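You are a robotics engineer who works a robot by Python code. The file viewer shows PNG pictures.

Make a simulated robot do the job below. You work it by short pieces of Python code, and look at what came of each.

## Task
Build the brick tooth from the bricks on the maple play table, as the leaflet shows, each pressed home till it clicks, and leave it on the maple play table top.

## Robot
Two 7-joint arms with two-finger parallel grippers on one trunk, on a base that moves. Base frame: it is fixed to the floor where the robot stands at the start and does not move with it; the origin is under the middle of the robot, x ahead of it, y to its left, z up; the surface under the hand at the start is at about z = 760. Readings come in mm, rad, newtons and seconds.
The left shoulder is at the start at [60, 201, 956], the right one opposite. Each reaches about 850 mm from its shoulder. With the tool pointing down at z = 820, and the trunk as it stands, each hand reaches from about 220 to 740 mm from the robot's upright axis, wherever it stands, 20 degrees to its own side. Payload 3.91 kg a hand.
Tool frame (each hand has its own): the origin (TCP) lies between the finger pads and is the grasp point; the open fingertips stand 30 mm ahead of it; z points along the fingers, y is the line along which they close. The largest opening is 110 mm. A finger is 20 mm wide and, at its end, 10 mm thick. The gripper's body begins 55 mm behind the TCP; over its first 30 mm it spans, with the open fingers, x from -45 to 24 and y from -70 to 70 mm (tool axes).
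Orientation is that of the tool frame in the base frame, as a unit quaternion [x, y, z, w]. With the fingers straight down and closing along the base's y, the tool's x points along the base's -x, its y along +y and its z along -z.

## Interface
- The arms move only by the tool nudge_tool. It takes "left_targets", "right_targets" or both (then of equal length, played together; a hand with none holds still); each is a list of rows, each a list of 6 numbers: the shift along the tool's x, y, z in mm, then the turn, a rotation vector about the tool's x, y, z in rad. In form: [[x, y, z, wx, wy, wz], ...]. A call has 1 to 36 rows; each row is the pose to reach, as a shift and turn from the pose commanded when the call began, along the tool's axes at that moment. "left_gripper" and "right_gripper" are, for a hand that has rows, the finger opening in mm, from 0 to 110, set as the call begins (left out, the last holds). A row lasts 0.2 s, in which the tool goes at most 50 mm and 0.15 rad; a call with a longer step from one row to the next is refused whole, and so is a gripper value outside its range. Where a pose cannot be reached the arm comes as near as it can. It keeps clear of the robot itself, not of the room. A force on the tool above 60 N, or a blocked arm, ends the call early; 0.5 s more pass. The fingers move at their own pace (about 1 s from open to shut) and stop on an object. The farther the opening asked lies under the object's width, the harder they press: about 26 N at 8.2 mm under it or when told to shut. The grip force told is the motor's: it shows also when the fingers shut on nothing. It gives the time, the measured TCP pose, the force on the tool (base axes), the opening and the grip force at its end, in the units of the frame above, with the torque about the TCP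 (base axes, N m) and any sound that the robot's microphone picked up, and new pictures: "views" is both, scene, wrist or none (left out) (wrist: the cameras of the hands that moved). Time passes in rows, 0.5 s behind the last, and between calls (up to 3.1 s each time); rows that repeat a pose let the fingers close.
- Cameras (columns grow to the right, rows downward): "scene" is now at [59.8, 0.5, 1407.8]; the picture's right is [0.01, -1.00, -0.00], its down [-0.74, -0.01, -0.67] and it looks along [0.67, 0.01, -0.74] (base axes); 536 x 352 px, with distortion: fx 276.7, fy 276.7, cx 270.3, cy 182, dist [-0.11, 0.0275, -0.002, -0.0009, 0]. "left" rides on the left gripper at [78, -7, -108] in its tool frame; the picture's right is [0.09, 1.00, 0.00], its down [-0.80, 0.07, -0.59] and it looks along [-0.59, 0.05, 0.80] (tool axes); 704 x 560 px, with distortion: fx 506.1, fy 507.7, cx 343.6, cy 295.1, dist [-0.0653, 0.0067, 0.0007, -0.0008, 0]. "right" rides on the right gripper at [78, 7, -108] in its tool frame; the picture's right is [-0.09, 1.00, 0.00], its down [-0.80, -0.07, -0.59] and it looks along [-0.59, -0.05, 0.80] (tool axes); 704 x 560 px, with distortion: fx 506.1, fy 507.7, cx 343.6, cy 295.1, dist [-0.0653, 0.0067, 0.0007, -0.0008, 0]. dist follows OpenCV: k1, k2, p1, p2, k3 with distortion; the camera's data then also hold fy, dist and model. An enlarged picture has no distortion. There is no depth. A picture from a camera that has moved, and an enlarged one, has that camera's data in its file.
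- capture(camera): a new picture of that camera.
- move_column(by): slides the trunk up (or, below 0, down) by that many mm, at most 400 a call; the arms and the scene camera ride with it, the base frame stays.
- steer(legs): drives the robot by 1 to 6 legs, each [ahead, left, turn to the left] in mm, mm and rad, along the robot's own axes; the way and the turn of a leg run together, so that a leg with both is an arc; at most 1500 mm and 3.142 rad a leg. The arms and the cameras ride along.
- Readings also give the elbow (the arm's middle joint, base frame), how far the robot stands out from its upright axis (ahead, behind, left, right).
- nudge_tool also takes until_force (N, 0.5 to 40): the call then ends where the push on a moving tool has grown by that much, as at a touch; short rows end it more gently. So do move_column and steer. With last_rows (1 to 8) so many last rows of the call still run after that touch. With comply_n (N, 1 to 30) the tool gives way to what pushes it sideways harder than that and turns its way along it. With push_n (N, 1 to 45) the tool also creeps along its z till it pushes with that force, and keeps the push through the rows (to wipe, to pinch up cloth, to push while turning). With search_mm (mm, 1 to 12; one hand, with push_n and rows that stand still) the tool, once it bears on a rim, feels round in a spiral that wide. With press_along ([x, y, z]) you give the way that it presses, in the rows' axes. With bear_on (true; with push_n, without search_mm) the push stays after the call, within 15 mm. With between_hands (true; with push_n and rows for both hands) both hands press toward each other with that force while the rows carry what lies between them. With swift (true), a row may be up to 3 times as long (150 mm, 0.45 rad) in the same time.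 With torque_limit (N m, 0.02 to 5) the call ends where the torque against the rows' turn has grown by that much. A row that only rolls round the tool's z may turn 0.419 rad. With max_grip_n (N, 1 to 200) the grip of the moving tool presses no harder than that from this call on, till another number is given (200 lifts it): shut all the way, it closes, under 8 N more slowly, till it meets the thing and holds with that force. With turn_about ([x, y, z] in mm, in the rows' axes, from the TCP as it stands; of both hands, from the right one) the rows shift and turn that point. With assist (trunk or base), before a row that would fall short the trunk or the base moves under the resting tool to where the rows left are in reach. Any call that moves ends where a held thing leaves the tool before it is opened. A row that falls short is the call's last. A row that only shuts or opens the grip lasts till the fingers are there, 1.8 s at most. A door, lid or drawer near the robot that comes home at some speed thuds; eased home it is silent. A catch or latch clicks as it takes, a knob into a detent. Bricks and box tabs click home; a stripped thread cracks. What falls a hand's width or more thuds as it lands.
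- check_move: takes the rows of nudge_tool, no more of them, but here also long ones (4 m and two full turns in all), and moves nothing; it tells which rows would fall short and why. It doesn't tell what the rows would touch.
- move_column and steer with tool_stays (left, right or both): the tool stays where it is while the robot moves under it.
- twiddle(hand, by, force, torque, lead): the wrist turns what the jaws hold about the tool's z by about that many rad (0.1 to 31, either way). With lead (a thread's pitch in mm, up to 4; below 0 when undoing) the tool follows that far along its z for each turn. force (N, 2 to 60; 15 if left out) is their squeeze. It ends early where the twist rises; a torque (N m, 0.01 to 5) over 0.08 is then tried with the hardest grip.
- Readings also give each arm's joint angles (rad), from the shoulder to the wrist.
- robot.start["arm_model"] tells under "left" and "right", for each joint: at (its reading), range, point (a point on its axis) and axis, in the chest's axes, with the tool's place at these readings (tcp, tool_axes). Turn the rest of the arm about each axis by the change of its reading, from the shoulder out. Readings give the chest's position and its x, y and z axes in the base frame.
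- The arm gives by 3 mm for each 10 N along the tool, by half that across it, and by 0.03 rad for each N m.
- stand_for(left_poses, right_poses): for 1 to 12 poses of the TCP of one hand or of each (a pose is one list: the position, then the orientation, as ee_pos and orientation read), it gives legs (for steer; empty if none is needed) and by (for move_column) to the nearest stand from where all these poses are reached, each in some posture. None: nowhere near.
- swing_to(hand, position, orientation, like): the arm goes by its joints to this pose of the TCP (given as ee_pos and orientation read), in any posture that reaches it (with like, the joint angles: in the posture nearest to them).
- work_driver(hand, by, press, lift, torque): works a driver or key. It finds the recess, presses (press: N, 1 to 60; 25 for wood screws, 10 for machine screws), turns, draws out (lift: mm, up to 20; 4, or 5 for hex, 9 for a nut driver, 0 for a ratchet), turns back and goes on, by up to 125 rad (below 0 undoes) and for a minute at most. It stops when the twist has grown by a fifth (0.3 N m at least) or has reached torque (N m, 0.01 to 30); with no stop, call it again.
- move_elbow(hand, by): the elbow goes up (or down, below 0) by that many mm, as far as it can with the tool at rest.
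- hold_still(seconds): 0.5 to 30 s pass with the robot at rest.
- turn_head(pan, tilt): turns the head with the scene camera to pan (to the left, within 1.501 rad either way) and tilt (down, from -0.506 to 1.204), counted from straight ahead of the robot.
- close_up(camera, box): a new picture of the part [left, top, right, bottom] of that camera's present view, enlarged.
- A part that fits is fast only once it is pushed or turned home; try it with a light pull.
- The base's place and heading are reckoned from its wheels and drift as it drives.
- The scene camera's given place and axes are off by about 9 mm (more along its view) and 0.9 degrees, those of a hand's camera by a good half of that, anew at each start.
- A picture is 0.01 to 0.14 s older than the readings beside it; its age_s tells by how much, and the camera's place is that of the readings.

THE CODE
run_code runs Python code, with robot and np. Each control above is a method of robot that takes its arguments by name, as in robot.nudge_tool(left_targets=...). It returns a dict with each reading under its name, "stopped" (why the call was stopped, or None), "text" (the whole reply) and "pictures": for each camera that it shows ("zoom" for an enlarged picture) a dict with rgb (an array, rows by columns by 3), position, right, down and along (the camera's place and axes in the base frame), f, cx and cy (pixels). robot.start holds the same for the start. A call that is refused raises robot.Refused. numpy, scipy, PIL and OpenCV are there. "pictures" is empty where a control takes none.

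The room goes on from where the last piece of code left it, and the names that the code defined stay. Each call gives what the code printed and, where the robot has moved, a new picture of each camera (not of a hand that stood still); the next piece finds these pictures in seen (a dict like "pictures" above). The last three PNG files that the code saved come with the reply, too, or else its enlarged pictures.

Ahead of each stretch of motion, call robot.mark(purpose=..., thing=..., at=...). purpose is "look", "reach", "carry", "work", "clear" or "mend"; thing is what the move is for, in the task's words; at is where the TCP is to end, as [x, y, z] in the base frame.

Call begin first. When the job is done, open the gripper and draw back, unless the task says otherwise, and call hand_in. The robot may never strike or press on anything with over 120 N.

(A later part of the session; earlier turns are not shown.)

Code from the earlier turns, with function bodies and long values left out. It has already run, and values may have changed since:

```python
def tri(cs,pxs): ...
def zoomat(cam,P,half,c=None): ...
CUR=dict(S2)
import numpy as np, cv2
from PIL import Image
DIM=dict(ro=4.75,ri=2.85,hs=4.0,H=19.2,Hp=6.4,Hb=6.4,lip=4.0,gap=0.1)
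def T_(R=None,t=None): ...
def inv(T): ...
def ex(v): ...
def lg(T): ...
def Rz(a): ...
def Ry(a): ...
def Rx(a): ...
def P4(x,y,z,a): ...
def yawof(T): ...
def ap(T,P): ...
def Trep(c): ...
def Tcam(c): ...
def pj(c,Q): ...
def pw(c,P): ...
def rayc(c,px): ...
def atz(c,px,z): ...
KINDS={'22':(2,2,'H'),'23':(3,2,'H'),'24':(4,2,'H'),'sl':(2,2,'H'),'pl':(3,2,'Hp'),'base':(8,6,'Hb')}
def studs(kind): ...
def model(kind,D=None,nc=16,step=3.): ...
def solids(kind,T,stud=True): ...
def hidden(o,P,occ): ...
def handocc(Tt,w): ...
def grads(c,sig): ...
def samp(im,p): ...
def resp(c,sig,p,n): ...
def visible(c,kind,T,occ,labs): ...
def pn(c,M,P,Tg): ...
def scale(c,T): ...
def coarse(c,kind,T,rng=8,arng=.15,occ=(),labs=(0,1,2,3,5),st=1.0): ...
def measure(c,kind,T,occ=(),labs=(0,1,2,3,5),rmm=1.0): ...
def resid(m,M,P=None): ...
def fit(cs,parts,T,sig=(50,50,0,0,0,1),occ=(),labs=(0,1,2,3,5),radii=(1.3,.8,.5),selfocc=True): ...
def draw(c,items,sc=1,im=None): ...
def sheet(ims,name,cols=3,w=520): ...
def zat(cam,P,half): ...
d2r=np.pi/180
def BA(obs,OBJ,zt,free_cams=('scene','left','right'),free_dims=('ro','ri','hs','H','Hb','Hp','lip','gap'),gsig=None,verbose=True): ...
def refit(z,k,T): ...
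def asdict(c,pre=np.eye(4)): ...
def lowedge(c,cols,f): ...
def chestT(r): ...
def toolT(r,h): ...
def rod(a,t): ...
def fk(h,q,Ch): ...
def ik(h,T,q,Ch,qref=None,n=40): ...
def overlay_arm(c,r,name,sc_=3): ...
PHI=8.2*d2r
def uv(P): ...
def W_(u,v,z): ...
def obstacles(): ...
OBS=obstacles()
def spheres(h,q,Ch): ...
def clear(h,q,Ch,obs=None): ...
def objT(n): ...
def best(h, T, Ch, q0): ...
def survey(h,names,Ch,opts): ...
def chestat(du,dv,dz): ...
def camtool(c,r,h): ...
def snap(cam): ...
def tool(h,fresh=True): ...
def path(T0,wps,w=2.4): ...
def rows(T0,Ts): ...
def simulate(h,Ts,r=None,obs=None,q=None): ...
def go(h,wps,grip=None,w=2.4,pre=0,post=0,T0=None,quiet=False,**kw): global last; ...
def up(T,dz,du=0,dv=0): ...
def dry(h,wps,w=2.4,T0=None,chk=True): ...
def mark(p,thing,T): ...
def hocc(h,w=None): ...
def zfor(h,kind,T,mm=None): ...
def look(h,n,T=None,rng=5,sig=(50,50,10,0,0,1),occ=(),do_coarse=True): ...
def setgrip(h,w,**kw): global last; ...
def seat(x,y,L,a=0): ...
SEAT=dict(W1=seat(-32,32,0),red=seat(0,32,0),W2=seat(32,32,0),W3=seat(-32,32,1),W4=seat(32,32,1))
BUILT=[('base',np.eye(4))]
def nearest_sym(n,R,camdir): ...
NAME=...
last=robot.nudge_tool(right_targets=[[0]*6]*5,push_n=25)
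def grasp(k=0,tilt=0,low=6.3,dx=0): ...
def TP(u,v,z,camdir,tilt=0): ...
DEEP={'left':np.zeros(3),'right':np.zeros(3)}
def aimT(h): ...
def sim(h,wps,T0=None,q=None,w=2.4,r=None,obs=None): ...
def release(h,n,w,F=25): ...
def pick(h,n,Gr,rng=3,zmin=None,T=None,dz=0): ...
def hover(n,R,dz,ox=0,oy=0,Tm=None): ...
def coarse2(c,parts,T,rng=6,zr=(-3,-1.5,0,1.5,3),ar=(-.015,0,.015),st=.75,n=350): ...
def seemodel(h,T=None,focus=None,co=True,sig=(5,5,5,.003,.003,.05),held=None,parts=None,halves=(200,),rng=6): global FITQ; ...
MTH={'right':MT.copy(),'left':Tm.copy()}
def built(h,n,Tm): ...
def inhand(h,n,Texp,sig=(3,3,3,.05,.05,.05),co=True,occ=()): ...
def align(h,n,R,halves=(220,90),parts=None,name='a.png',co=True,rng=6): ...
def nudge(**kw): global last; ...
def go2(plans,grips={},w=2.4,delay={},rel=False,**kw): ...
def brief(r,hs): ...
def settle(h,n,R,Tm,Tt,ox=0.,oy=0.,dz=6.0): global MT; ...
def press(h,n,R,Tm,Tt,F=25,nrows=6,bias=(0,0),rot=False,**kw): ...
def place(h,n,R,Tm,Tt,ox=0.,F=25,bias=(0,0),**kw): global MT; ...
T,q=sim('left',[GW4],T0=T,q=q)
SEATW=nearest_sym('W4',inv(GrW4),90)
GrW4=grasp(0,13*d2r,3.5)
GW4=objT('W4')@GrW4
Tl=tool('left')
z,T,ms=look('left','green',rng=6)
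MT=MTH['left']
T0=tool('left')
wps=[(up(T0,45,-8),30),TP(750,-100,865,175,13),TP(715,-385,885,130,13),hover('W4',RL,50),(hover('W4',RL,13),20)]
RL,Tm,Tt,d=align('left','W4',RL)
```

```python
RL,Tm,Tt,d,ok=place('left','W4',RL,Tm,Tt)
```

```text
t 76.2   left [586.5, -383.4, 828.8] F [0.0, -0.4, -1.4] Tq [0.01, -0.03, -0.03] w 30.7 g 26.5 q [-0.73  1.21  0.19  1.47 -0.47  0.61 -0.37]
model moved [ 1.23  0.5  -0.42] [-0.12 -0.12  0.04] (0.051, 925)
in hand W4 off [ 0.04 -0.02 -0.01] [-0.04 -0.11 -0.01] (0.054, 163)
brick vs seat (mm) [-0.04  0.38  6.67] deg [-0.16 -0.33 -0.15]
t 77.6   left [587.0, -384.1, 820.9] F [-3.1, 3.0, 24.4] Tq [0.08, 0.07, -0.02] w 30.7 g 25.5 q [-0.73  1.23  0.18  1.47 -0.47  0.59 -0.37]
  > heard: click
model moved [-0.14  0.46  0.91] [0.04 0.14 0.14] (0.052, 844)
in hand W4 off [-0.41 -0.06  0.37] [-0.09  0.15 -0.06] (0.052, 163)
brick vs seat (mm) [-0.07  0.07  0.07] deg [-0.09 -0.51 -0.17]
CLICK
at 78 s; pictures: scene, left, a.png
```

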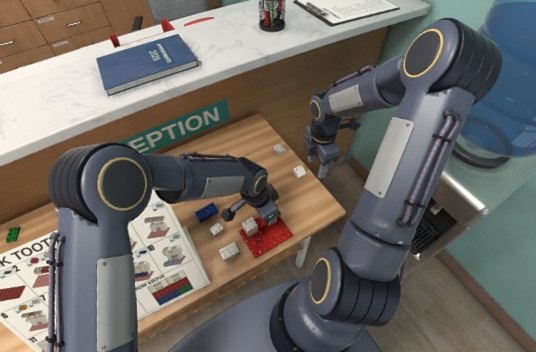

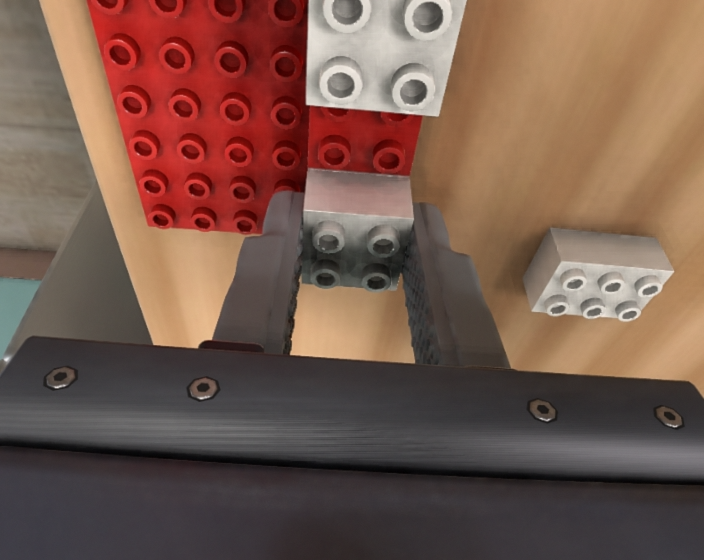

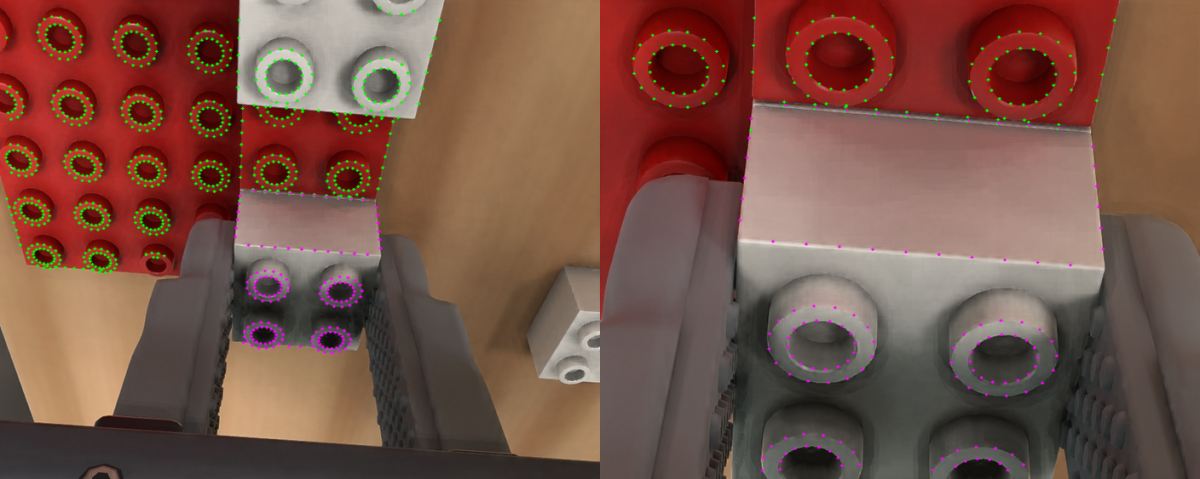

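```python
built('left','W4',Tm)
SEAT.update(T2=seat(-24,32,2),T1=seat(24,32,2),F1=seat(-32,32,3),F2=seat(32,32,3),T4=seat(-40,32,4),ora=seat(0,32,4),T3=seat(40,32,4))
def modelobs(h='right'):
    o=dict(OBS); T=MTH[h]
    for i,(k,Tr) in enumerate(BUILT[1:]):
        nx,ny,hh=KINDS[k]; o['m%d'%i]=(T@Tr,(-nx*8,-ny*8,0),(nx*8,ny*8,DIM[hh]+4))
    return o
Tl=tool('left')
for k in (0,2):
    G4=objT('T4')@grasp(k,0,3.5); cd=90 if k==2 else 270
    wl=[(up(Tl,45),30),TP(695,-385,885,90 if k==2 else 170,5),TP(725,-100,860,cd),up(G4,55)]
    T,q=sim('left',wl); sim('left',[G4],T0=T,q=q)
Gr2=grasp(0,0,3.5,dx=7); G2=objT('T2')@Gr2
T,q=sim('right',[up(G2,55)]); T,q=sim('right',[G2],T0=T,q=q)
R_=nearest_sym('T2',inv(Gr2),-90); print(ap(inv(MT),hover('T2',R_,0)[:3,3]))
sim('right',[up(G2,80),hover('T2',R_,25),hover('T2',R_,0)],T0=T,q=q)
```

```text
left rows 29 {'leaf': (48, 18), 'strut': (65, 22), 'slab': (41, 28)} ikerr 0.0 qend [-0.22  1.   -0.6   1.31  0.19  0.89  1.31] min|q6| 0.61 max dq 0.1
left rows 4 {'leaf': (36, 3), 'strut': (59, 3), 'slab': (42, 0)} ikerr 0.0 qend [-0.17  1.1  -0.57  1.29  0.21  0.8   1.29] min|q6| 0.8 max dq 0.04
left rows 18 {'leaf': (51, 8), 'strut': (65, 12), 'slab': (42, 17)} ikerr 0.0 qend [ 0.19  0.92  0.13  1.31 -0.56  0.96 -1.37] min|q6| 0.61 max dq 0.12
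left rows 4 {'leaf': (27, 3), 'strut': (59, 3), 'slab': (43, 0)} ikerr 0.0 qend [ 0.21  1.02  0.11  1.29 -0.59  0.87 -1.36] min|q6| 0.87 max dq 0.04
right rows 12 {} ikerr 0.0 qend [ 0.03  0.71 -0.17  1.74 -0.38  0.69  0.15] min|q6| 0.69 max dq 0.18
right rows 4 {} ikerr 0.0 qend [ 0.06  0.84 -0.18  1.72 -0.4   0.56  0.16] min|q6| 0.56 max dq 0.05
[-31.   32.   80.1]
right rows 16 {} ikerr 0.0 qend [-0.01  0.63  0.08  2.17 -0.86  0.54 -0.7 ] min|q6| 0.54 max dq 0.09
at 78 s; pictures: none, as the robot has not moved
```

```python
release('left','W4',56)
GrT4=grasp(2,0,3.5); G4=objT('T4')@GrT4
Tl=tool('left')
wl=[(up(Tl,45),30),TP(695,-385,885,90,5),TP(725,-100,860,90),up(G4,55)]
mark('reach',NAME['T2'],G2)
go2({'left':wl,'right':[up(G2,55)]},delay={'right':6})
RH=pick('right','T2',Gr2,rng=4)
MT=MTH['right']; RH=nearest_sym('T2',RH,-90); T0=tool('right')
mark('carry',NAME['T2'],hover('T2',RH,0))
go2({'right':[(up(T0,75),35),hover('T2',RH,28),(hover('T2',RH,13),20)]})
RH,Tm,Tt,d=align('right','T2',RH)
```

```text
t 79.2   left [587.4, -384.3, 820.4] F [0.8, -0.4, 0.0] Tq [-0.01, -0.01, 0.02] w 55.6 g 0.1 q [-0.73  1.22  0.18  1.47 -0.47  0.59 -0.37]
t 84.0   left [718.3, 128.3, 843.4] F [0.6, -0.3, 0.3] Tq [0.03, -0.06, -0.02] w 55.6 g 0.1 q [ 0.19  0.91  0.12  1.33 -0.56  0.94 -1.37]
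t 84.0   right [705.1, -412.2, 847.0] F [-0.7, 0.8, -0.2] Tq [0.0, -0.04, 0.0] w 55.3 g 0.0 q [ 0.02  0.7  -0.18  1.75 -0.38  0.68  0.14]
   left rows 18 err [ 0.24 -3.22  4.55] [ 0.24 -0.06 -0.15] {'leaf': 57, 'strut': 65, 'slab': 45}
   right rows 18 err [-0.38 -1.19  1.63] [ 0.06 -0.12 -0.05] {}
T2 [ 698.64 -411.89  757.92] yaw 8.09 (0.033, 255) moved [1.07 0.69 0.22]
t 85.2   right [705.8, -409.9, 793.4] F [0.1, -0.1, 0.4] Tq [0.02, -0.03, 0.02] w 55.3 g 0.0 q [ 0.05  0.83 -0.2   1.73 -0.39  0.56  0.16]
   right rows 4 err [-0.02  1.44 -0.87] [ 0.01  0.01 -0.07] {}
in hand T2 off [ 0.05 -0.65 -0.23] [-0.   -0.13 -0.03] (0.039, 266)
t 86.2   right [706.2, -410.3, 793.0] F [0.0, -0.7, 0.6] Tq [-0.02, 0.01, 0.01] w 31.0 g 25.3 q [ 0.05  0.83 -0.19  1.73 -0.39  0.56  0.16]
in hand T2 off [-0.29  0.62  0.67] [ 0.08 -0.02  0.07] (0.049, 246)
in tool [ 7.24 -0.03 34.86]
t 90.1   right [575.7, -327.5, 849.6] F [0.4, 0.6, -0.4] Tq [0.01, 0.04, 0.04] w 31.0 g 25.7 q [-0.05  0.6   0.08  2.19 -0.83  0.55 -0.69]
   right rows 17 err [ 0.21  0.5  -0.26] [ 0.06 -0.    0.1 ] {}
model moved [2.06 1.37 1.33] [-0.07  0.01 -0.05] (0.074, 798)
in hand T2 off [0.04 0.06 0.04] [ 0.04 -0.09 -0.1 ] (0.055, 246)
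brick vs seat (mm) [-1.85 -1.88 12.  ] deg [ 0.16 -0.1  -0.16]
at 90 s; pictures: scene, right, left, a.png
```

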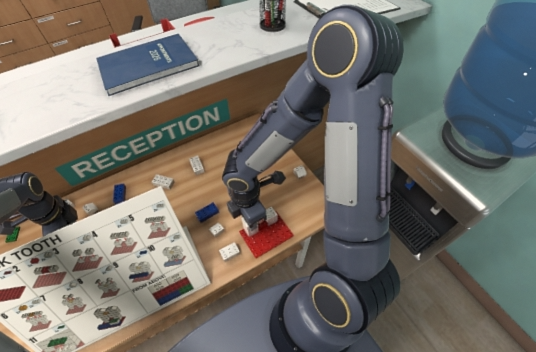

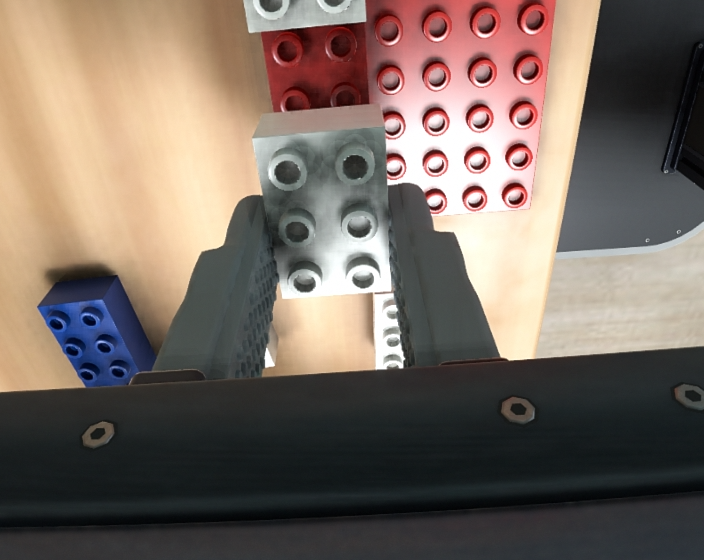

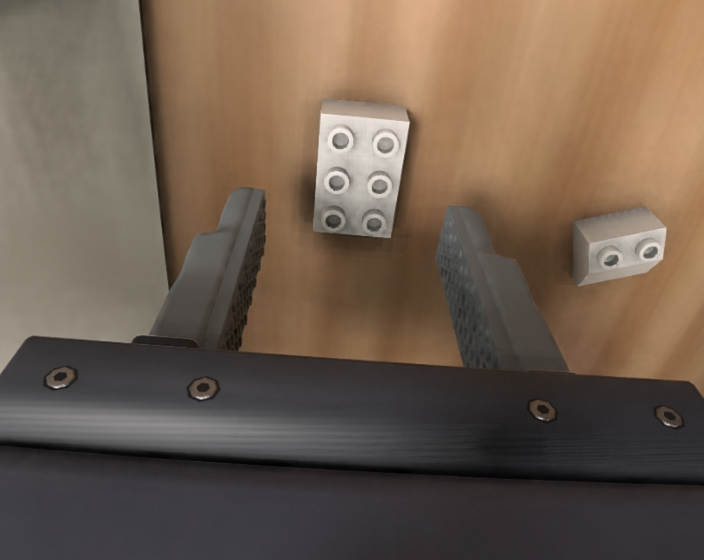

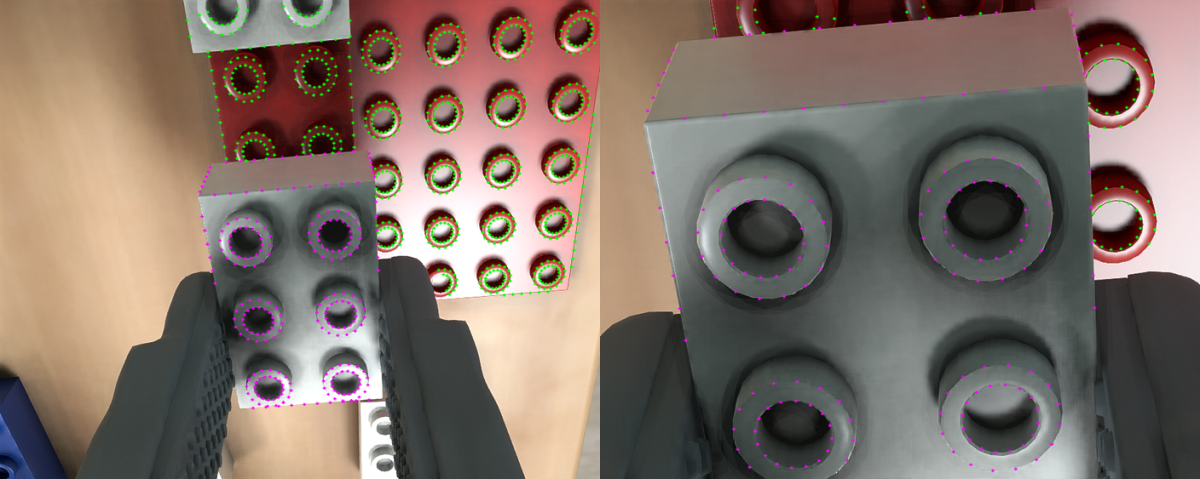

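```python
def release(h,n,w,F=None):
    F=F or last[h+'_force'][2]
    T=tool(h); mark('clear',NAME[n],up(T,40))
    setgrip(h,w); DEEP[h]=np.array([0,0,-(.29 if h=='right' else .36)*F])
RH,Tm,Tt,d,ok=place('right','T2',RH,Tm,Tt)
assert ok
built('right','T2',Tm)
Gr1=grasp(0,0,3.5,dx=-7); G1=objT('T1')@Gr1; print((yawof(G1)-PHI)/d2r)
Tr=tool('right'); w1=[(up(Tr,35),30),up(G1,75),up(G1,55)]
T,q=sim('right',w1,obs=modelobs()); sim('right',[G1],T0=T,q=q,obs=modelobs())
```

```text
t 91.1   right [578.4, -326.8, 844.0] F [0.4, -0.7, 0.2] Tq [0.02, -0.01, 0.0] w 31.0 g 26.1 q [-0.05  0.62  0.07  2.18 -0.84  0.54 -0.69]
model moved [-0.53  0.17  0.05] [-0.05  0.03  0.09] (0.069, 729)
in hand T2 off [-0.01  0.04 -0.02] [0.13 0.01 0.01] (0.055, 244)
brick vs seat (mm) [0.09 0.05 6.57] deg [ 0.36 -0.1  -0.17]
t 92.4   right [577.8, -327.1, 837.9] F [-2.9, -4.2, 24.7] Tq [0.0, 0.14, -0.03] w 31.0 g 25.8 q [-0.05  0.64  0.06  2.18 -0.86  0.52 -0.68]
  > heard: click
model moved [ 0.09 -1.58 -1.36] [ 0.07 -0.08 -0.15] (0.068, 613)
in hand T2 off [ 0.03 -0.03  0.15] [-0.03  0.22 -0.01] (0.055, 246)
brick vs seat (mm) [0.26 0.03 0.34] deg [0.2  0.1  0.06]
CLICK
-91.5278302734887
right rows 6 {'leaf': (34, 5), 'm0': (36, 0), 'm1': (37, 0), 'm2': (52, 0), 'm3': (25, 0), 'm4': (44, 0), 'm5': (19, 2)} ikerr 0.0 qend [-0.28  0.69  0.09  2.2  -0.83  0.53 -0.41] min|q6| 0.53 max dq 0.13
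right rows 4 {'leaf': (33, 3), 'm0': (47, 3), 'm3': (47, 3), 'm5': (40, 3)} ikerr 0.0 qend [-0.35  0.87 -0.06  2.18 -0.98  0.35 -0.27] min|q6| 0.35 max dq 0.07
at 92 s; pictures: scene, right, a.png
```

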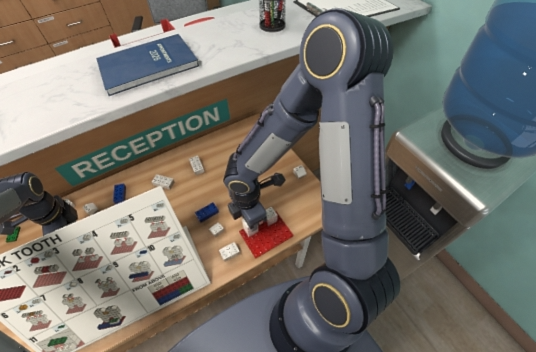

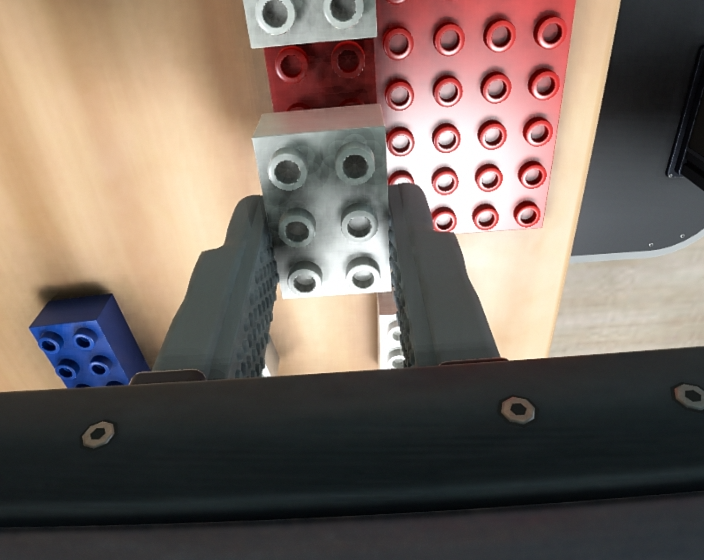

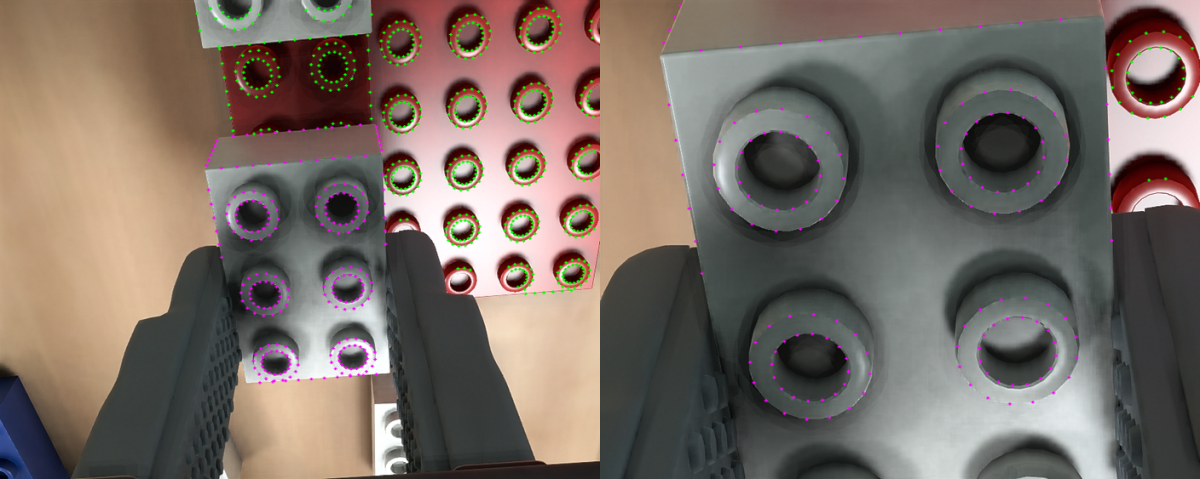

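```python
release('right','T2',56)
Tr=tool('right'); mark('reach',NAME['T1'],G1)
go2({'right':[(up(Tr,35),30),up(G1,78),up(G1,55)]})
RH=pick('right','T1',Gr1,rng=4)
MT=MTH['right']; RH=nearest_sym('T1',RH,-90); T0=tool('right')
mark('carry',NAME['T1'],hover('T1',RH,0))
go2({'right':[(up(T0,92),38),hover('T1',RH,42,8),(hover('T1',RH,12,6),20)]},w=2)
RH,Tm,Tt,d=align('right','T1',RH)
```

```text
t 93.8   right [577.8, -327.2, 838.0] F [0.2, -0.4, 0.6] Tq [0.0, -0.01, 0.02] w 56.1 g 0.0 q [-0.05  0.64  0.06  2.18 -0.86  0.52 -0.68]
t 95.5   right [539.6, -257.0, 847.5] F [1.1, -0.2, -0.3] Tq [0.05, 0.0, 0.0] w 56.1 g 0.1 q [-0.29  0.69  0.09  2.2  -0.82  0.54 -0.41]
   right rows 6 err [ 0.13 -0.79  0.92] [-0.29  0.21 -0.34] {'leaf': 33}
T1 [ 537.24 -248.27  757.81] yaw 96.65 (0.047, 252) moved [-0.27  1.23  0.11]
t 96.7   right [537.2, -254.8, 793.3] F [-0.3, 0.7, -0.2] Tq [-0.01, -0.03, 0.01] w 56.1 g 0.1 q [-0.36  0.87 -0.06  2.19 -0.97  0.35 -0.27]
   right rows 4 err [-0.88  0.56  0.3 ] [-0.26  0.12 -0.34] {'leaf': 31}
in hand T1 off [ 0.3  -0.98 -0.07] [-0.28 -0.2  -0.37] (0.044, 257)
t 97.9   right [539.1, -255.5, 793.6] F [0.7, -0.1, 0.6] Tq [-0.02, -0.02, 0.05] w 30.7 g 25.4 q [-0.38  0.86 -0.07  2.19 -0.97  0.35 -0.25]
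in hand T1 off [ 0.31  0.8  -0.47] [ 0.19 -0.25  0.17] (0.051, 230)
in tool [-7.62 -0.19 35.85]
t 100.1   right [589.4, -393.2, 848.0] F [-0.2, 0.3, -0.2] Tq [0.02, 0.04, 0.0] w 30.7 g 25.9 q [ 0.14  0.53  0.06  2.18 -0.8   0.55 -0.95]
   right rows 9 err [-1.56 -1.    1.72] [-0.04 -0.22  0.24] {}
model moved [-0.81  1.22  0.17] [-0.    0.05 -0.14] (0.079, 598)
in hand T1 off [-0.02  0.01  0.01] [ 0.01  0.02 -0.02] (0.057, 230)
brick vs seat (mm) [ 4.98 -0.15 10.15] deg [-0.03  0.18 -0.13]
at 100 s; pictures: scene, right, a.png
```

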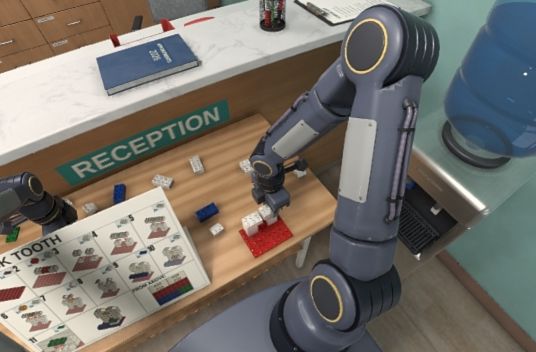

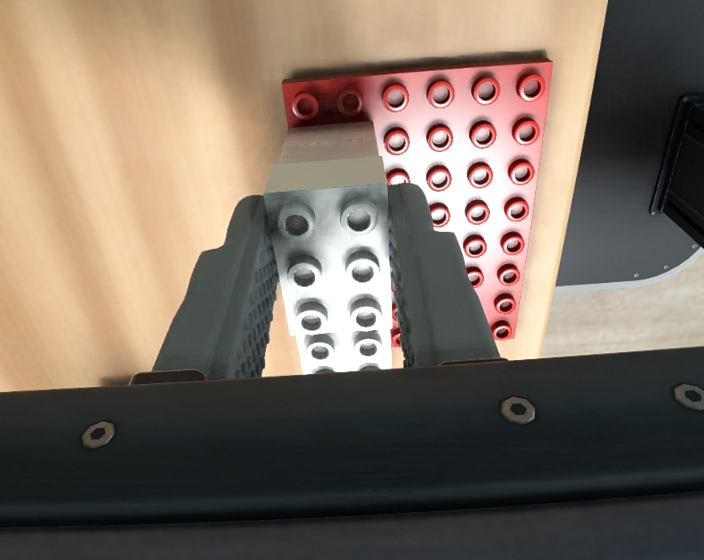

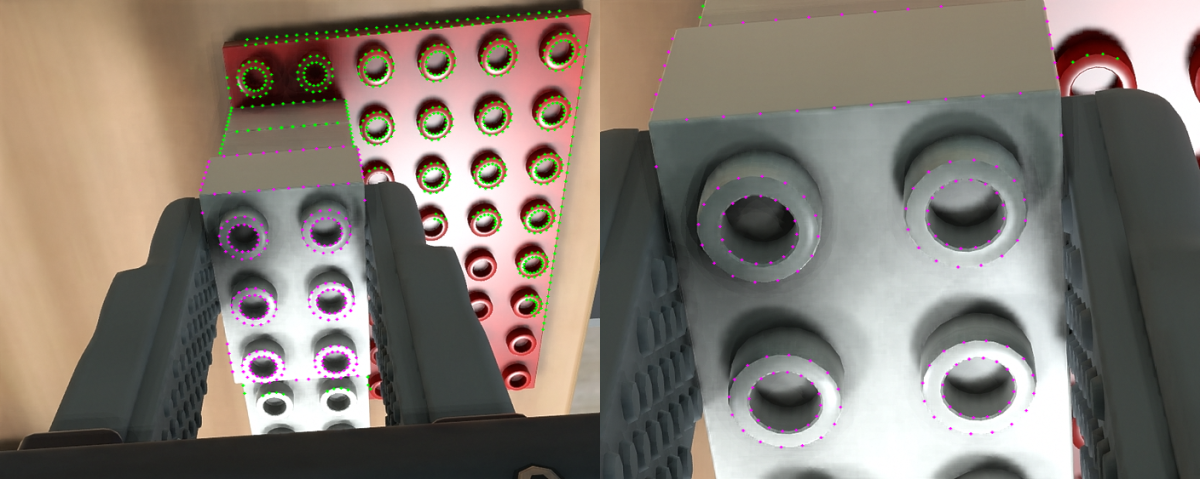

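```python
for h in('left','right'):
    Tt_=tool(h); print(h,[ (x,pw(CUR[h],ap(Tt_,[x,0,-55]))[0].round()) for x in (18,20,22,24,26)])
def handocc(Tt,w):
    o=[(Tt,(-47,-72,-150),(23,72,-55))]
    for s in(-1,1):
        ys=sorted([s*(w/2-1.2),s*(w/2+12)]);o.append((Tt,(-11.5,ys[0],-60),(11.5,ys[1],31.5)))
        ys=sorted([s*(w/2-1.2),s*(w/2+19)]);o.append((Tt,(-12,ys[0],-60),(12,ys[1],7)))
    return o
RH,Tm,Tt,d,ok=place('right','T1',RH,Tm,Tt,ox=.2)
assert ok
built('right','T1',Tm)
Tr=tool('right')
for tl in (15,20):
    GrF=grasp(0,tl*d2r,3,dx=-5); GF=objT('F1')@GrF
    w1=[(up(Tr,35),30),up(GF,55,-15)]
    T,q=sim('right',w1,obs=modelobs()); T,q=sim('right',[GF],T0=T,q=q)
    R_=nearest_sym('F1',inv(GrF),-90); print(ap(inv(MT),ap(hover('F1',R_,0),[0,0,30])))
    sim('right',[up(GF,50,-25),hover('F1',R_,35,0,50),hover('F1',R_,25),hover('F1',R_,0)],T0=T,q=q,obs=modelobs())
```

```text
left [(18, array([370., 383.])), (20, array([372., 375.])), (22, array([373., 366.])), (24, array([375., 357.])), (26, array([376., 347.]))]
right [(18, array([310., 400.])), (20, array([308., 390.])), (22, array([306., 380.])), (24, array([304., 369.])), (26, array([302., 358.]))]
t 101.0   right [588.0, -389.4, 845.4] F [-0.9, -0.2, 0.7] Tq [-0.03, -0.02, -0.01] w 30.7 g 25.8 q [ 0.11  0.54  0.04  2.18 -0.83  0.54 -0.91]
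model moved [-0.63  1.04  1.24] [-0.01 -0.03  0.11] (0.071, 759)
in hand T1 off [ 0.04 -0.01  0.05] [-0.01  0.   -0.01] (0.054, 230)
brick vs seat (mm) [ 0.69 -0.82  6.49] deg [ 0.19 -0.46  0.25]
t 102.4   right [588.0, -388.4, 838.9] F [-4.4, -3.5, 25.4] Tq [0.0, 0.13, -0.04] w 30.7 g 26.1 q [ 0.1   0.57  0.03  2.17 -0.84  0.52 -0.89]
  > heard: click
model moved [ 2.71 -1.11 -1.4 ] [ 0.06 -0.03  0.14] (0.071, 701)
in hand T1 off [ 0.23 -0.06  0.35] [-0.01 -0.01  0.03] (0.054, 230)
brick vs seat (mm) [0.15 0.02 0.34] deg [ 0.05 -0.61  0.16]
CLICK
right rows 16 {'slab': (25, 15), 'm0': (52, 4), 'm1': (37, 0), 'm2': (37, 0), 'm3': (33, 4), 'm4': (25, 0), 'm5': (13, 4), 'm6': (12, 4)} ikerr 0.0 qend [-0.27  1.07 -0.24  1.23 -0.31  0.68  0.45] min|q6| 0.54 max dq 0.12
right rows 4 {'slab': (25, 0)} ikerr 0.0 qend [-0.22  1.21 -0.24  1.13 -0.31  0.63  0.45] min|q6| 0.63 max dq 0.05
[-26.53  32.    71.33]
right rows 17 {'slab': (37, 1), 'm0': (47, 16), 'm1': (47, 16), 'm2': (59, 16), 'm3': (32, 16), 'm4': (47, 16), 'm5': (22, 16), 'm6': (29, 16)} ikerr 0.0 qend [ 0.4   0.56  0.37  2.17 -0.6   0.52 -1.11] min|q6| 0.52 max dq 0.15
right rows 16 {'slab': (45, 15), 'm0': (51, 4), 'm1': (37, 0), 'm2': (37, 0), 'm3': (33, 4), 'm4': (25, 0), 'm5': (12, 4), 'm6': (11, 4)} ikerr 0.0 qend [-0.32  1.05 -0.31  1.33 -0.32  0.53  0.5 ] min|q6| 0.49 max dq 0.12
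right rows 4 {'slab': (45, 0)} ikerr 0.0 qend [-0.27  1.19 -0.3   1.23 -0.32  0.48  0.5 ] min|q6| 0.48 max dq 0.05
[-26.38  32.    72.11]
right rows 17 {'slab': (56, 1), 'm0': (47, 16), 'm1': (47, 16), 'm2': (58, 16), 'm3': (31, 16), 'm4': (47, 16), 'm5': (22, 16), 'm6': (29, 16)} ikerr 0.0 qend [ 0.59  0.59  0.52  2.16 -0.58  0.53 -1.19] min|q6| 0.39 max dq 0.16
at 102 s; pictures: scene, right, a.png
```

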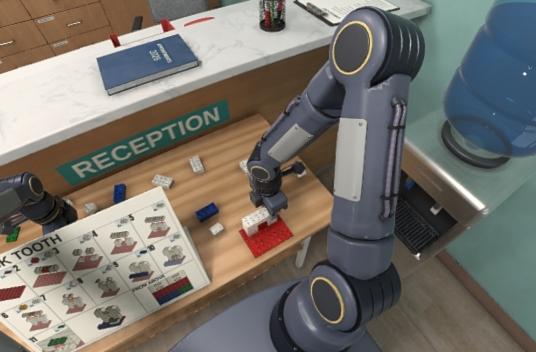

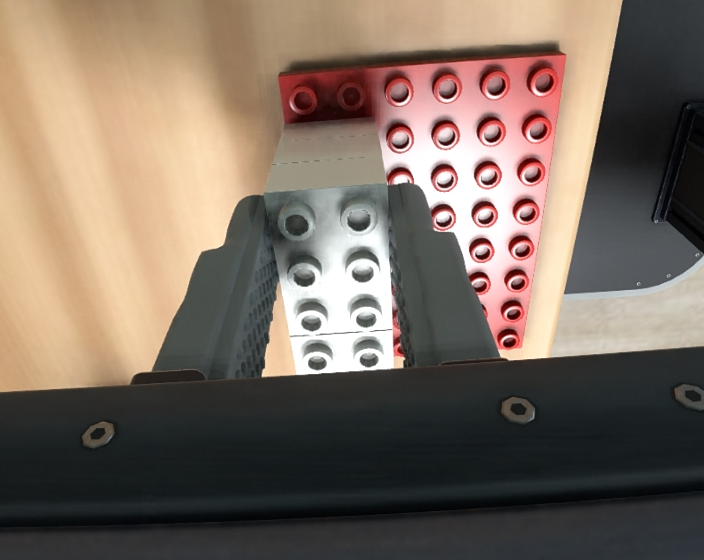

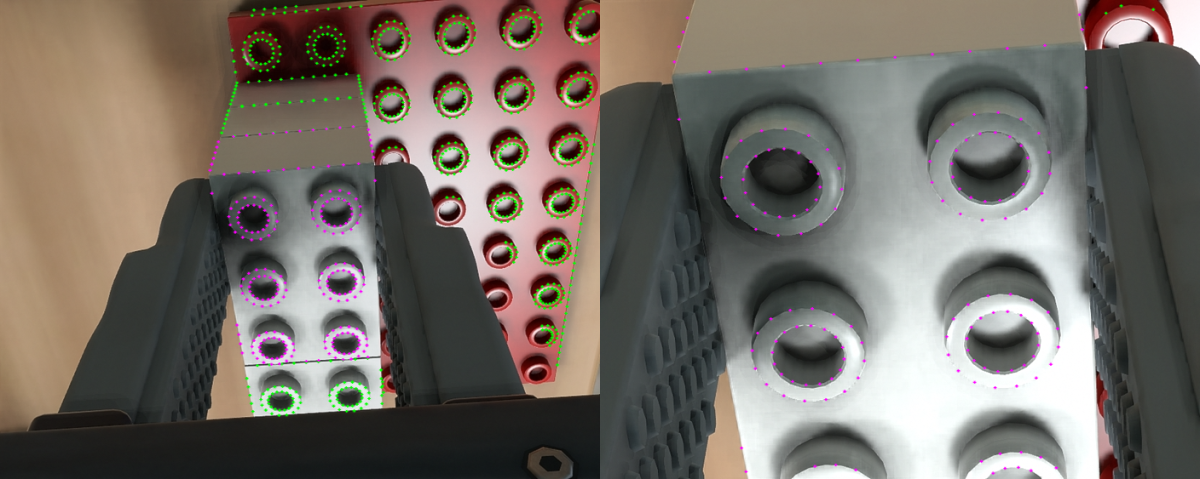

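```python
release('right','T1',56)
GrF=grasp(0,20*d2r,3,dx=-2); GF=objT('F1')@GrF
Tr=tool('right'); w1=[(up(Tr,50),30),up(GF,55,-15)]
sim('right',w1,obs=modelobs())
mark('reach',NAME['F1'],GF)
go2({'right':w1})
RH=pick('right','F1',GrF,rng=5)
MT=MTH['right']; RH=nearest_sym('F1',RH,-90); T0=tool('right')
w2=[(up(T0,50,-25),35),hover('F1',RH,35,0,50),hover('F1',RH,27),(hover('F1',RH,13),20)]
sim('right',w2,obs=modelobs())
mark('carry',NAME['F1'],hover('F1',RH,0))
go2({'right':w2})
RH,Tm,Tt,d=align('right','F1',RH)
```

```text
t 103.6   right [589.9, -389.2, 837.9] F [-0.3, 0.3, 0.7] Tq [0.01, 0.0, 0.01] w 56.1 g 0.1 q [ 0.1   0.56  0.02  2.18 -0.84  0.52 -0.89]
right rows 16 {'slab': (42, 15), 'm0': (53, 0), 'm1': (37, 0), 'm2': (37, 0), 'm3': (45, 4), 'm4': (25, 0), 'm5': (25, 4), 'm6': (23, 0)} ikerr 0.0 qend [-0.32  1.05 -0.3   1.31 -0.33  0.54  0.5 ] min|q6| 0.5 max dq 0.13
t 107.9   right [846.3, -244.9, 850.2] F [0.2, -0.2, -0.4] Tq [0.02, 0.02, 0.0] w 56.1 g 0.0 q [-0.33  1.04 -0.31  1.32 -0.32  0.53  0.5 ]
   right rows 16 err [-0.92  1.54 -0.72] [ 0.   -0.21 -0.01] {'slab': 44}
F1 [ 873.77 -243.5   758.9 ] yaw 2.72 (0.04, 318) moved [0.98 1.19 1.2 ]
t 109.0   right [860.9, -244.9, 794.0] F [0.6, -0.5, -0.6] Tq [-0.01, -0.03, -0.03] w 56.1 g 0.1 q [-0.27  1.18 -0.31  1.23 -0.31  0.48  0.5 ]
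   right rows 4 err [-0.38 -1.92  0.57] [-0.09 -0.16  0.02] {'slab': 58}
in hand F1 off [0.42 0.68 0.14] [-0.06  0.1  -0.01] (0.062, 327)
t 110.1   right [860.7, -244.4, 794.5] F [0.5, -0.1, 0.3] Tq [-0.02, -0.01, -0.01] w 30.9 g 25.8 q [-0.28  1.18 -0.31  1.23 -0.31  0.48  0.5 ]
in hand F1 off [ 0.27 -0.81 -0.35] [-0.02 -0.02 -0.18] (0.068, 302)
in tool [-0.27 -0.14 38.96]
right rows 18 {'slab': (53, 1), 'm0': (58, 17), 'm1': (58, 17), 'm2': (68, 17), 'm3': (41, 17), 'm4': (54, 17), 'm5': (28, 17), 'm6': (33, 15)} ikerr 0.0 qend [ 0.6   0.55  0.55  2.17 -0.54  0.56 -1.22] min|q6| 0.39 max dq 0.16
t 114.4   right [580.4, -342.0, 871.0] F [-0.3, -0.5, -0.3] Tq [0.0, 0.01, -0.01] w 30.9 g 26.4 q [ 0.59  0.54  0.54  2.17 -0.52  0.56 -1.24]
   right rows 18 err [ 1.47 -0.71 -0.71] [-0.09  0.07 -0.09] {}
model moved [-0.22  1.39  1.02] [-0.03 -0.08  0.03] (0.059, 730)
in hand F1 off [-0.03  0.03 -0.13] [-0.04  0.01 -0.02] (0.035, 298)
brick vs seat (mm) [ 1.99 -0.73 12.06] deg [-0.06  0.02  0.06]
at 114 s; pictures: scene, right, a.png
```

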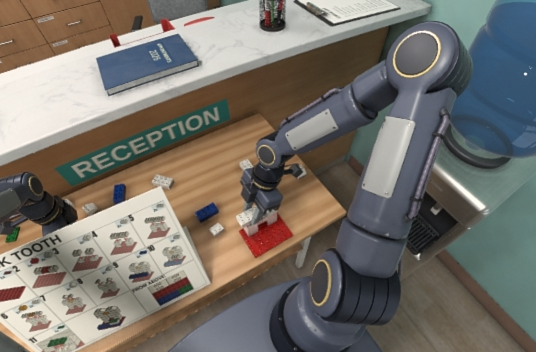

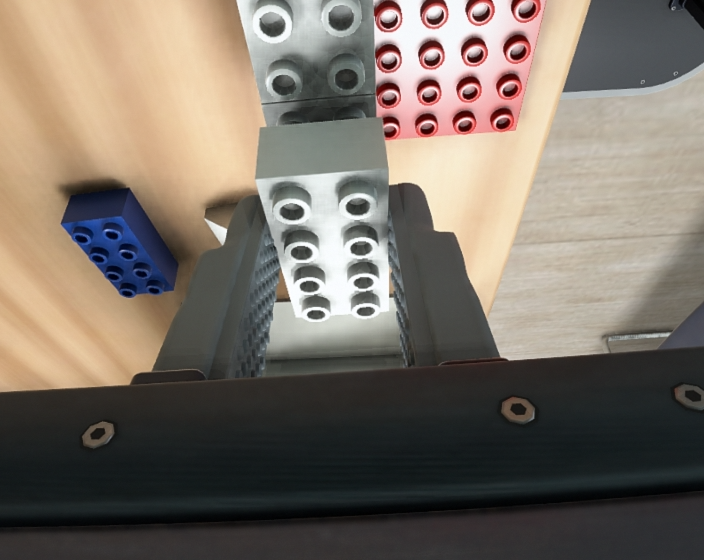

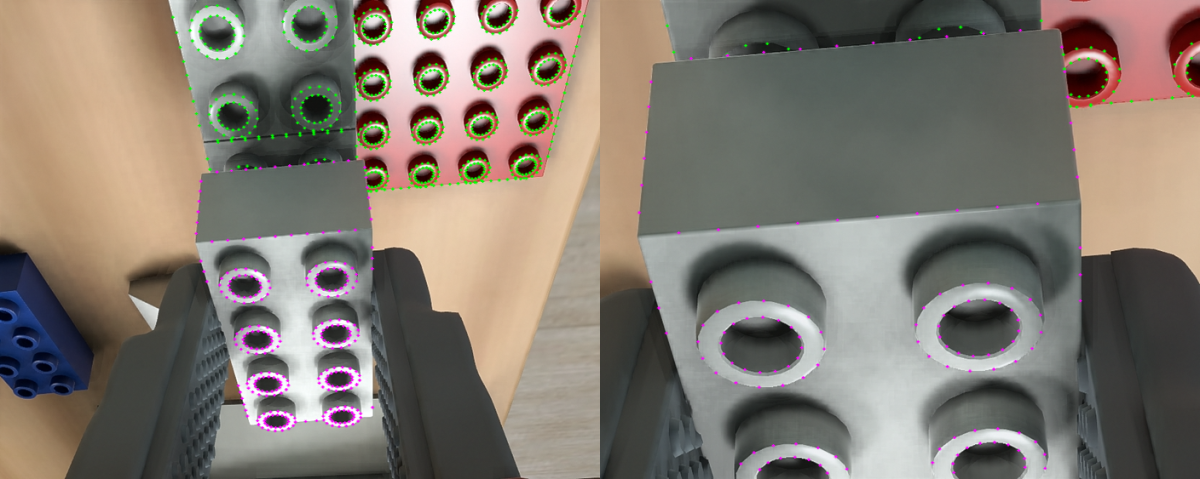

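```python
RH,Tm,Tt,d,ok=place('right','F1',RH,Tm,Tt)
```

```text
t 115.3   right [582.2, -339.1, 864.4] F [-0.4, 0.0, -0.4] Tq [0.01, 0.01, 0.01] w 30.9 g 26.2 q [ 0.58  0.56  0.52  2.17 -0.54  0.54 -1.22]
model moved [-1.64 -0.69 -0.17] [-0.    0.09  0.03] (0.057, 667)
in hand F1 off [ 0.02 -0.01  0.01] [-0.    0.   -0.01] (0.035, 302)
brick vs seat (mm) [-0.4  -0.1   5.75] deg [-0.15  0.05  0.04]
t 116.7   right [581.8, -339.1, 859.5] F [-3.6, -0.4, 24.1] Tq [0.06, 0.13, -0.02] w 30.9 g 26.3 q [ 0.57  0.58  0.51  2.16 -0.56  0.53 -1.22]
  > heard: click
model moved [-0.72  0.73 -0.08] [ 0.   -0.04  0.02] (0.053, 636)
in hand F1 off [ 0.03 -0.    0.04] [-0.04 -0.02  0.01] (0.033, 302)
brick vs seat (mm) [ 0.01  0.2  -0.16] deg [-0.04  0.22  0.03]
CLICK
at 117 s; pictures: scene, right, a.png
```

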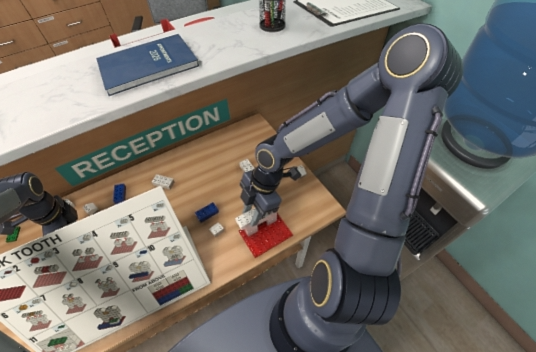

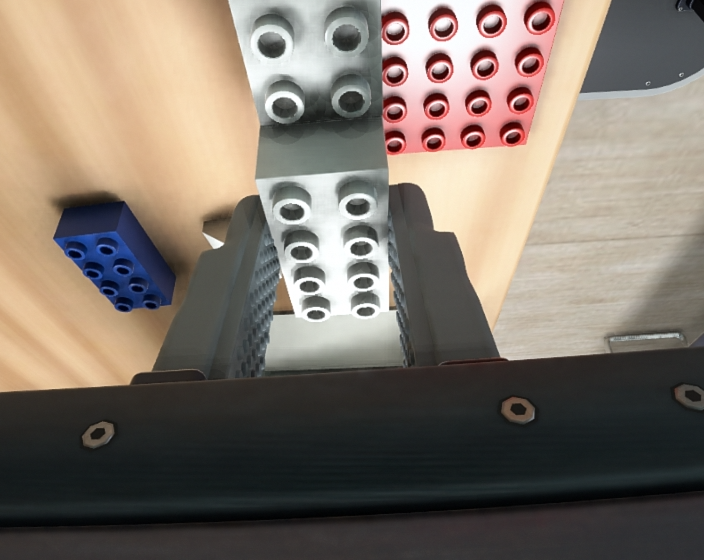

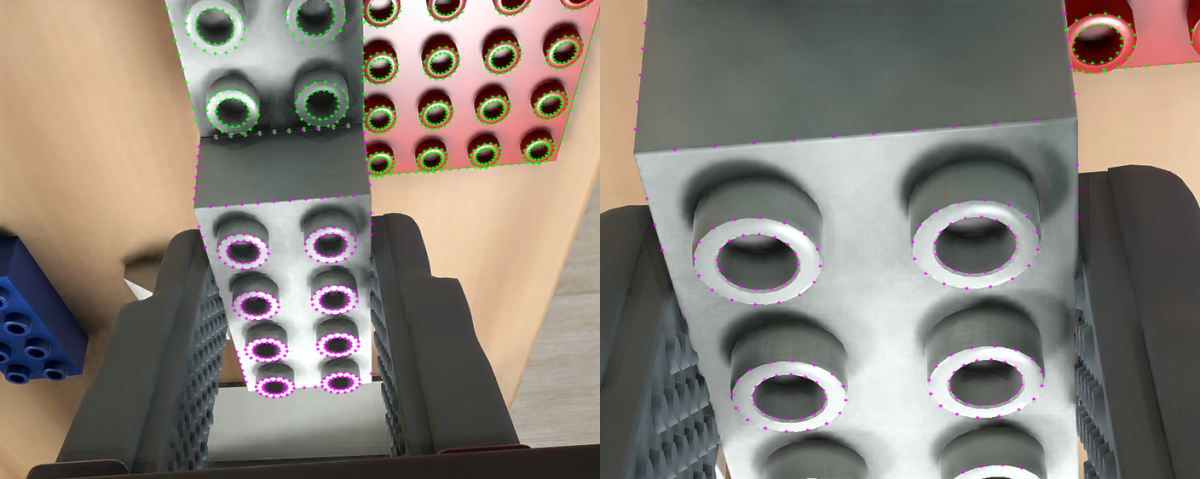

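```python
built('right','F1',Tm)
Tr=tool('right')
for tl in (20,25):
    GrF=grasp(0,tl*d2r,3,dx=9); GF=objT('F2')@GrF
    w1=[(up(Tr,50),30),TP(700,-370,880,-125,tl),up(GF,50,-15,-10)]
    T,q=sim('right',w1,obs=modelobs()); T,q=sim('right',[GF],T0=T,q=q)
    R_=nearest_sym('F2',inv(GrF),-90); print(ap(inv(MT),ap(hover('F2',R_,0),[0,0,30])))
    sim('right',[up(GF,50,-20,-15),hover('F2',R_,42,8,55),hover('F2',R_,32,8),hover('F2',R_,0)],T0=T,q=q,obs=modelobs())
```

```text
right rows 12 {'slab': (21, 11), 'm0': (52, 0), 'm1': (53, 0), 'm2': (63, 0), 'm3': (36, 0), 'm4': (50, 0), 'm5': (25, 0), 'm6': (31, 0), 'm7': (23, 0)} ikerr 0.0 qend [-0.15  1.16  0.15  1.13 -0.49  0.68 -0.22] min|q6| 0.55 max dq 0.17
right rows 4 {'slab': (23, 0)} ikerr 0.0 qend [-0.14  1.3   0.15  1.   -0.49  0.66 -0.24] min|q6| 0.66 max dq 0.05
[23.62 32.   72.11]
right rows 13 {'slab': (33, 1), 'm0': (61, 12), 'm1': (50, 12), 'm2': (46, 12), 'm3': (48, 12), 'm4': (31, 12), 'm5': (29, 12), 'm6': (22, 12), 'm7': (26, 10)} ikerr 0.0 qend [ 0.77  0.56  0.56  2.12 -0.52  0.6  -1.4 ] min|q6| 0.6 max dq 0.18
right rows 12 {'slab': (38, 11), 'm0': (52, 0), 'm1': (53, 0), 'm2': (63, 0), 'm3': (36, 0), 'm4': (50, 0), 'm5': (25, 0), 'm6': (31, 0), 'm7': (23, 0)} ikerr 0.0 qend [-0.14  1.12  0.13  1.22 -0.44  0.53 -0.25] min|q6| 0.47 max dq 0.15
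right rows 4 {'slab': (39, 0)} ikerr 0.0 qend [-0.12  1.26  0.12  1.1  -0.45  0.51 -0.27] min|q6| 0.51 max dq 0.05
[23.76 32.   72.86]
right rows 13 {'slab': (49, 1), 'm0': (62, 12), 'm1': (50, 12), 'm2': (46, 12), 'm3': (49, 12), 'm4': (31, 12), 'm5': (29, 12), 'm6': (22, 12), 'm7': (27, 12)} ikerr 0.0 qend [ 0.9   0.6   0.66  2.1  -0.47  0.63 -1.5 ] min|q6| 0.5 max dq 0.18
at 117 s; pictures: none, as the robot has not moved
```

```python
release('right','F1',56)
Tr=tool('right'); w1=[(up(Tr,50),30),TP(700,-370,880,-125,25),up(GF,50,-15,-10)]
mark('reach',NAME['F2'],GF)
go2({'right':w1})
RH=pick('right','F2',GrF,rng=5)
MT=MTH['right']; RH=nearest_sym('F2',RH,-90); T0=tool('right')
w2=[(up(T0,50,-20,-15),35),hover('F2',RH,45,8,55),hover('F2',RH,36,8),(hover('F2',RH,12,6),20)]
mark('carry',NAME['F2'],hover('F2',RH,0))
go2({'right':w2})
RH,Tm,Tt,d=align('right','F2',RH)
```

```text
t 118.6   right [582.7, -339.6, 858.6] F [0.0, 0.5, 0.0] Tq [0.02, 0.01, 0.05] w 55.8 g 0.0 q [ 0.58  0.58  0.51  2.16 -0.55  0.53 -1.22]
t 121.6   right [831.7, -140.7, 841.1] F [0.2, 0.2, 0.0] Tq [0.0, 0.04, 0.02] w 55.8 g 0.0 q [-0.15  1.11  0.11  1.24 -0.42  0.52 -0.26]
   right rows 12 err [1.61 0.12 1.79] [ 0.05 -0.02 -0.27] {'slab': 39}
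F2 [ 850.24 -121.67  758.17] yaw 50.00 (0.038, 323) moved [0.64 2.83 0.47]
t 123.0   right [846.2, -124.3, 793.7] F [-0.7, 0.4, -0.1] Tq [0.01, 0.02, 0.0] w 55.8 g 0.1 q [-0.14  1.25  0.1   1.11 -0.43  0.5  -0.28]
   right rows 4 err [ 1.74  2.08 -0.23] [ 0.1   0.11 -0.19] {'slab': 57}
in hand F2 off [ 0.61 -1.16  0.36] [ 0.14 -0.06 -0.2 ] (0.059, 333)
t 124.0   right [845.6, -124.3, 794.4] F [-0.4, 0.6, 0.4] Tq [-0.04, -0.03, 0.0] w 30.9 g 26.2 q [-0.14  1.26  0.1   1.11 -0.42  0.5  -0.28]
in hand F2 off [ 0.34 -0.28 -0.17] [-0.77 -0.1  -0.48] (0.143, 252)
in tool [10.27 -1.44 34.78]
t 127.3   right [589.6, -400.6, 870.4] F [0.1, -0.1, 0.1] Tq [0.0, -0.02, -0.01] w 30.9 g 26.0 q [ 0.89  0.55  0.65  2.09 -0.4   0.68 -1.57]
   right rows 14 err [ 1.87  1.04 -1.17] [-0.09  0.15 -0.05] {}
model moved [0.7  0.92 0.48] [-0.1   0.1  -0.15] (0.065, 1057)
in hand F2 off [ 0.23 -0.27  0.22] [ 0.08  0.19 -0.07] (0.15, 250)
brick vs seat (mm) [ 7.61 -2.27 12.14] deg [ 0.13 -0.06  0.16]
at 127 s; pictures: scene, right, a.png
```

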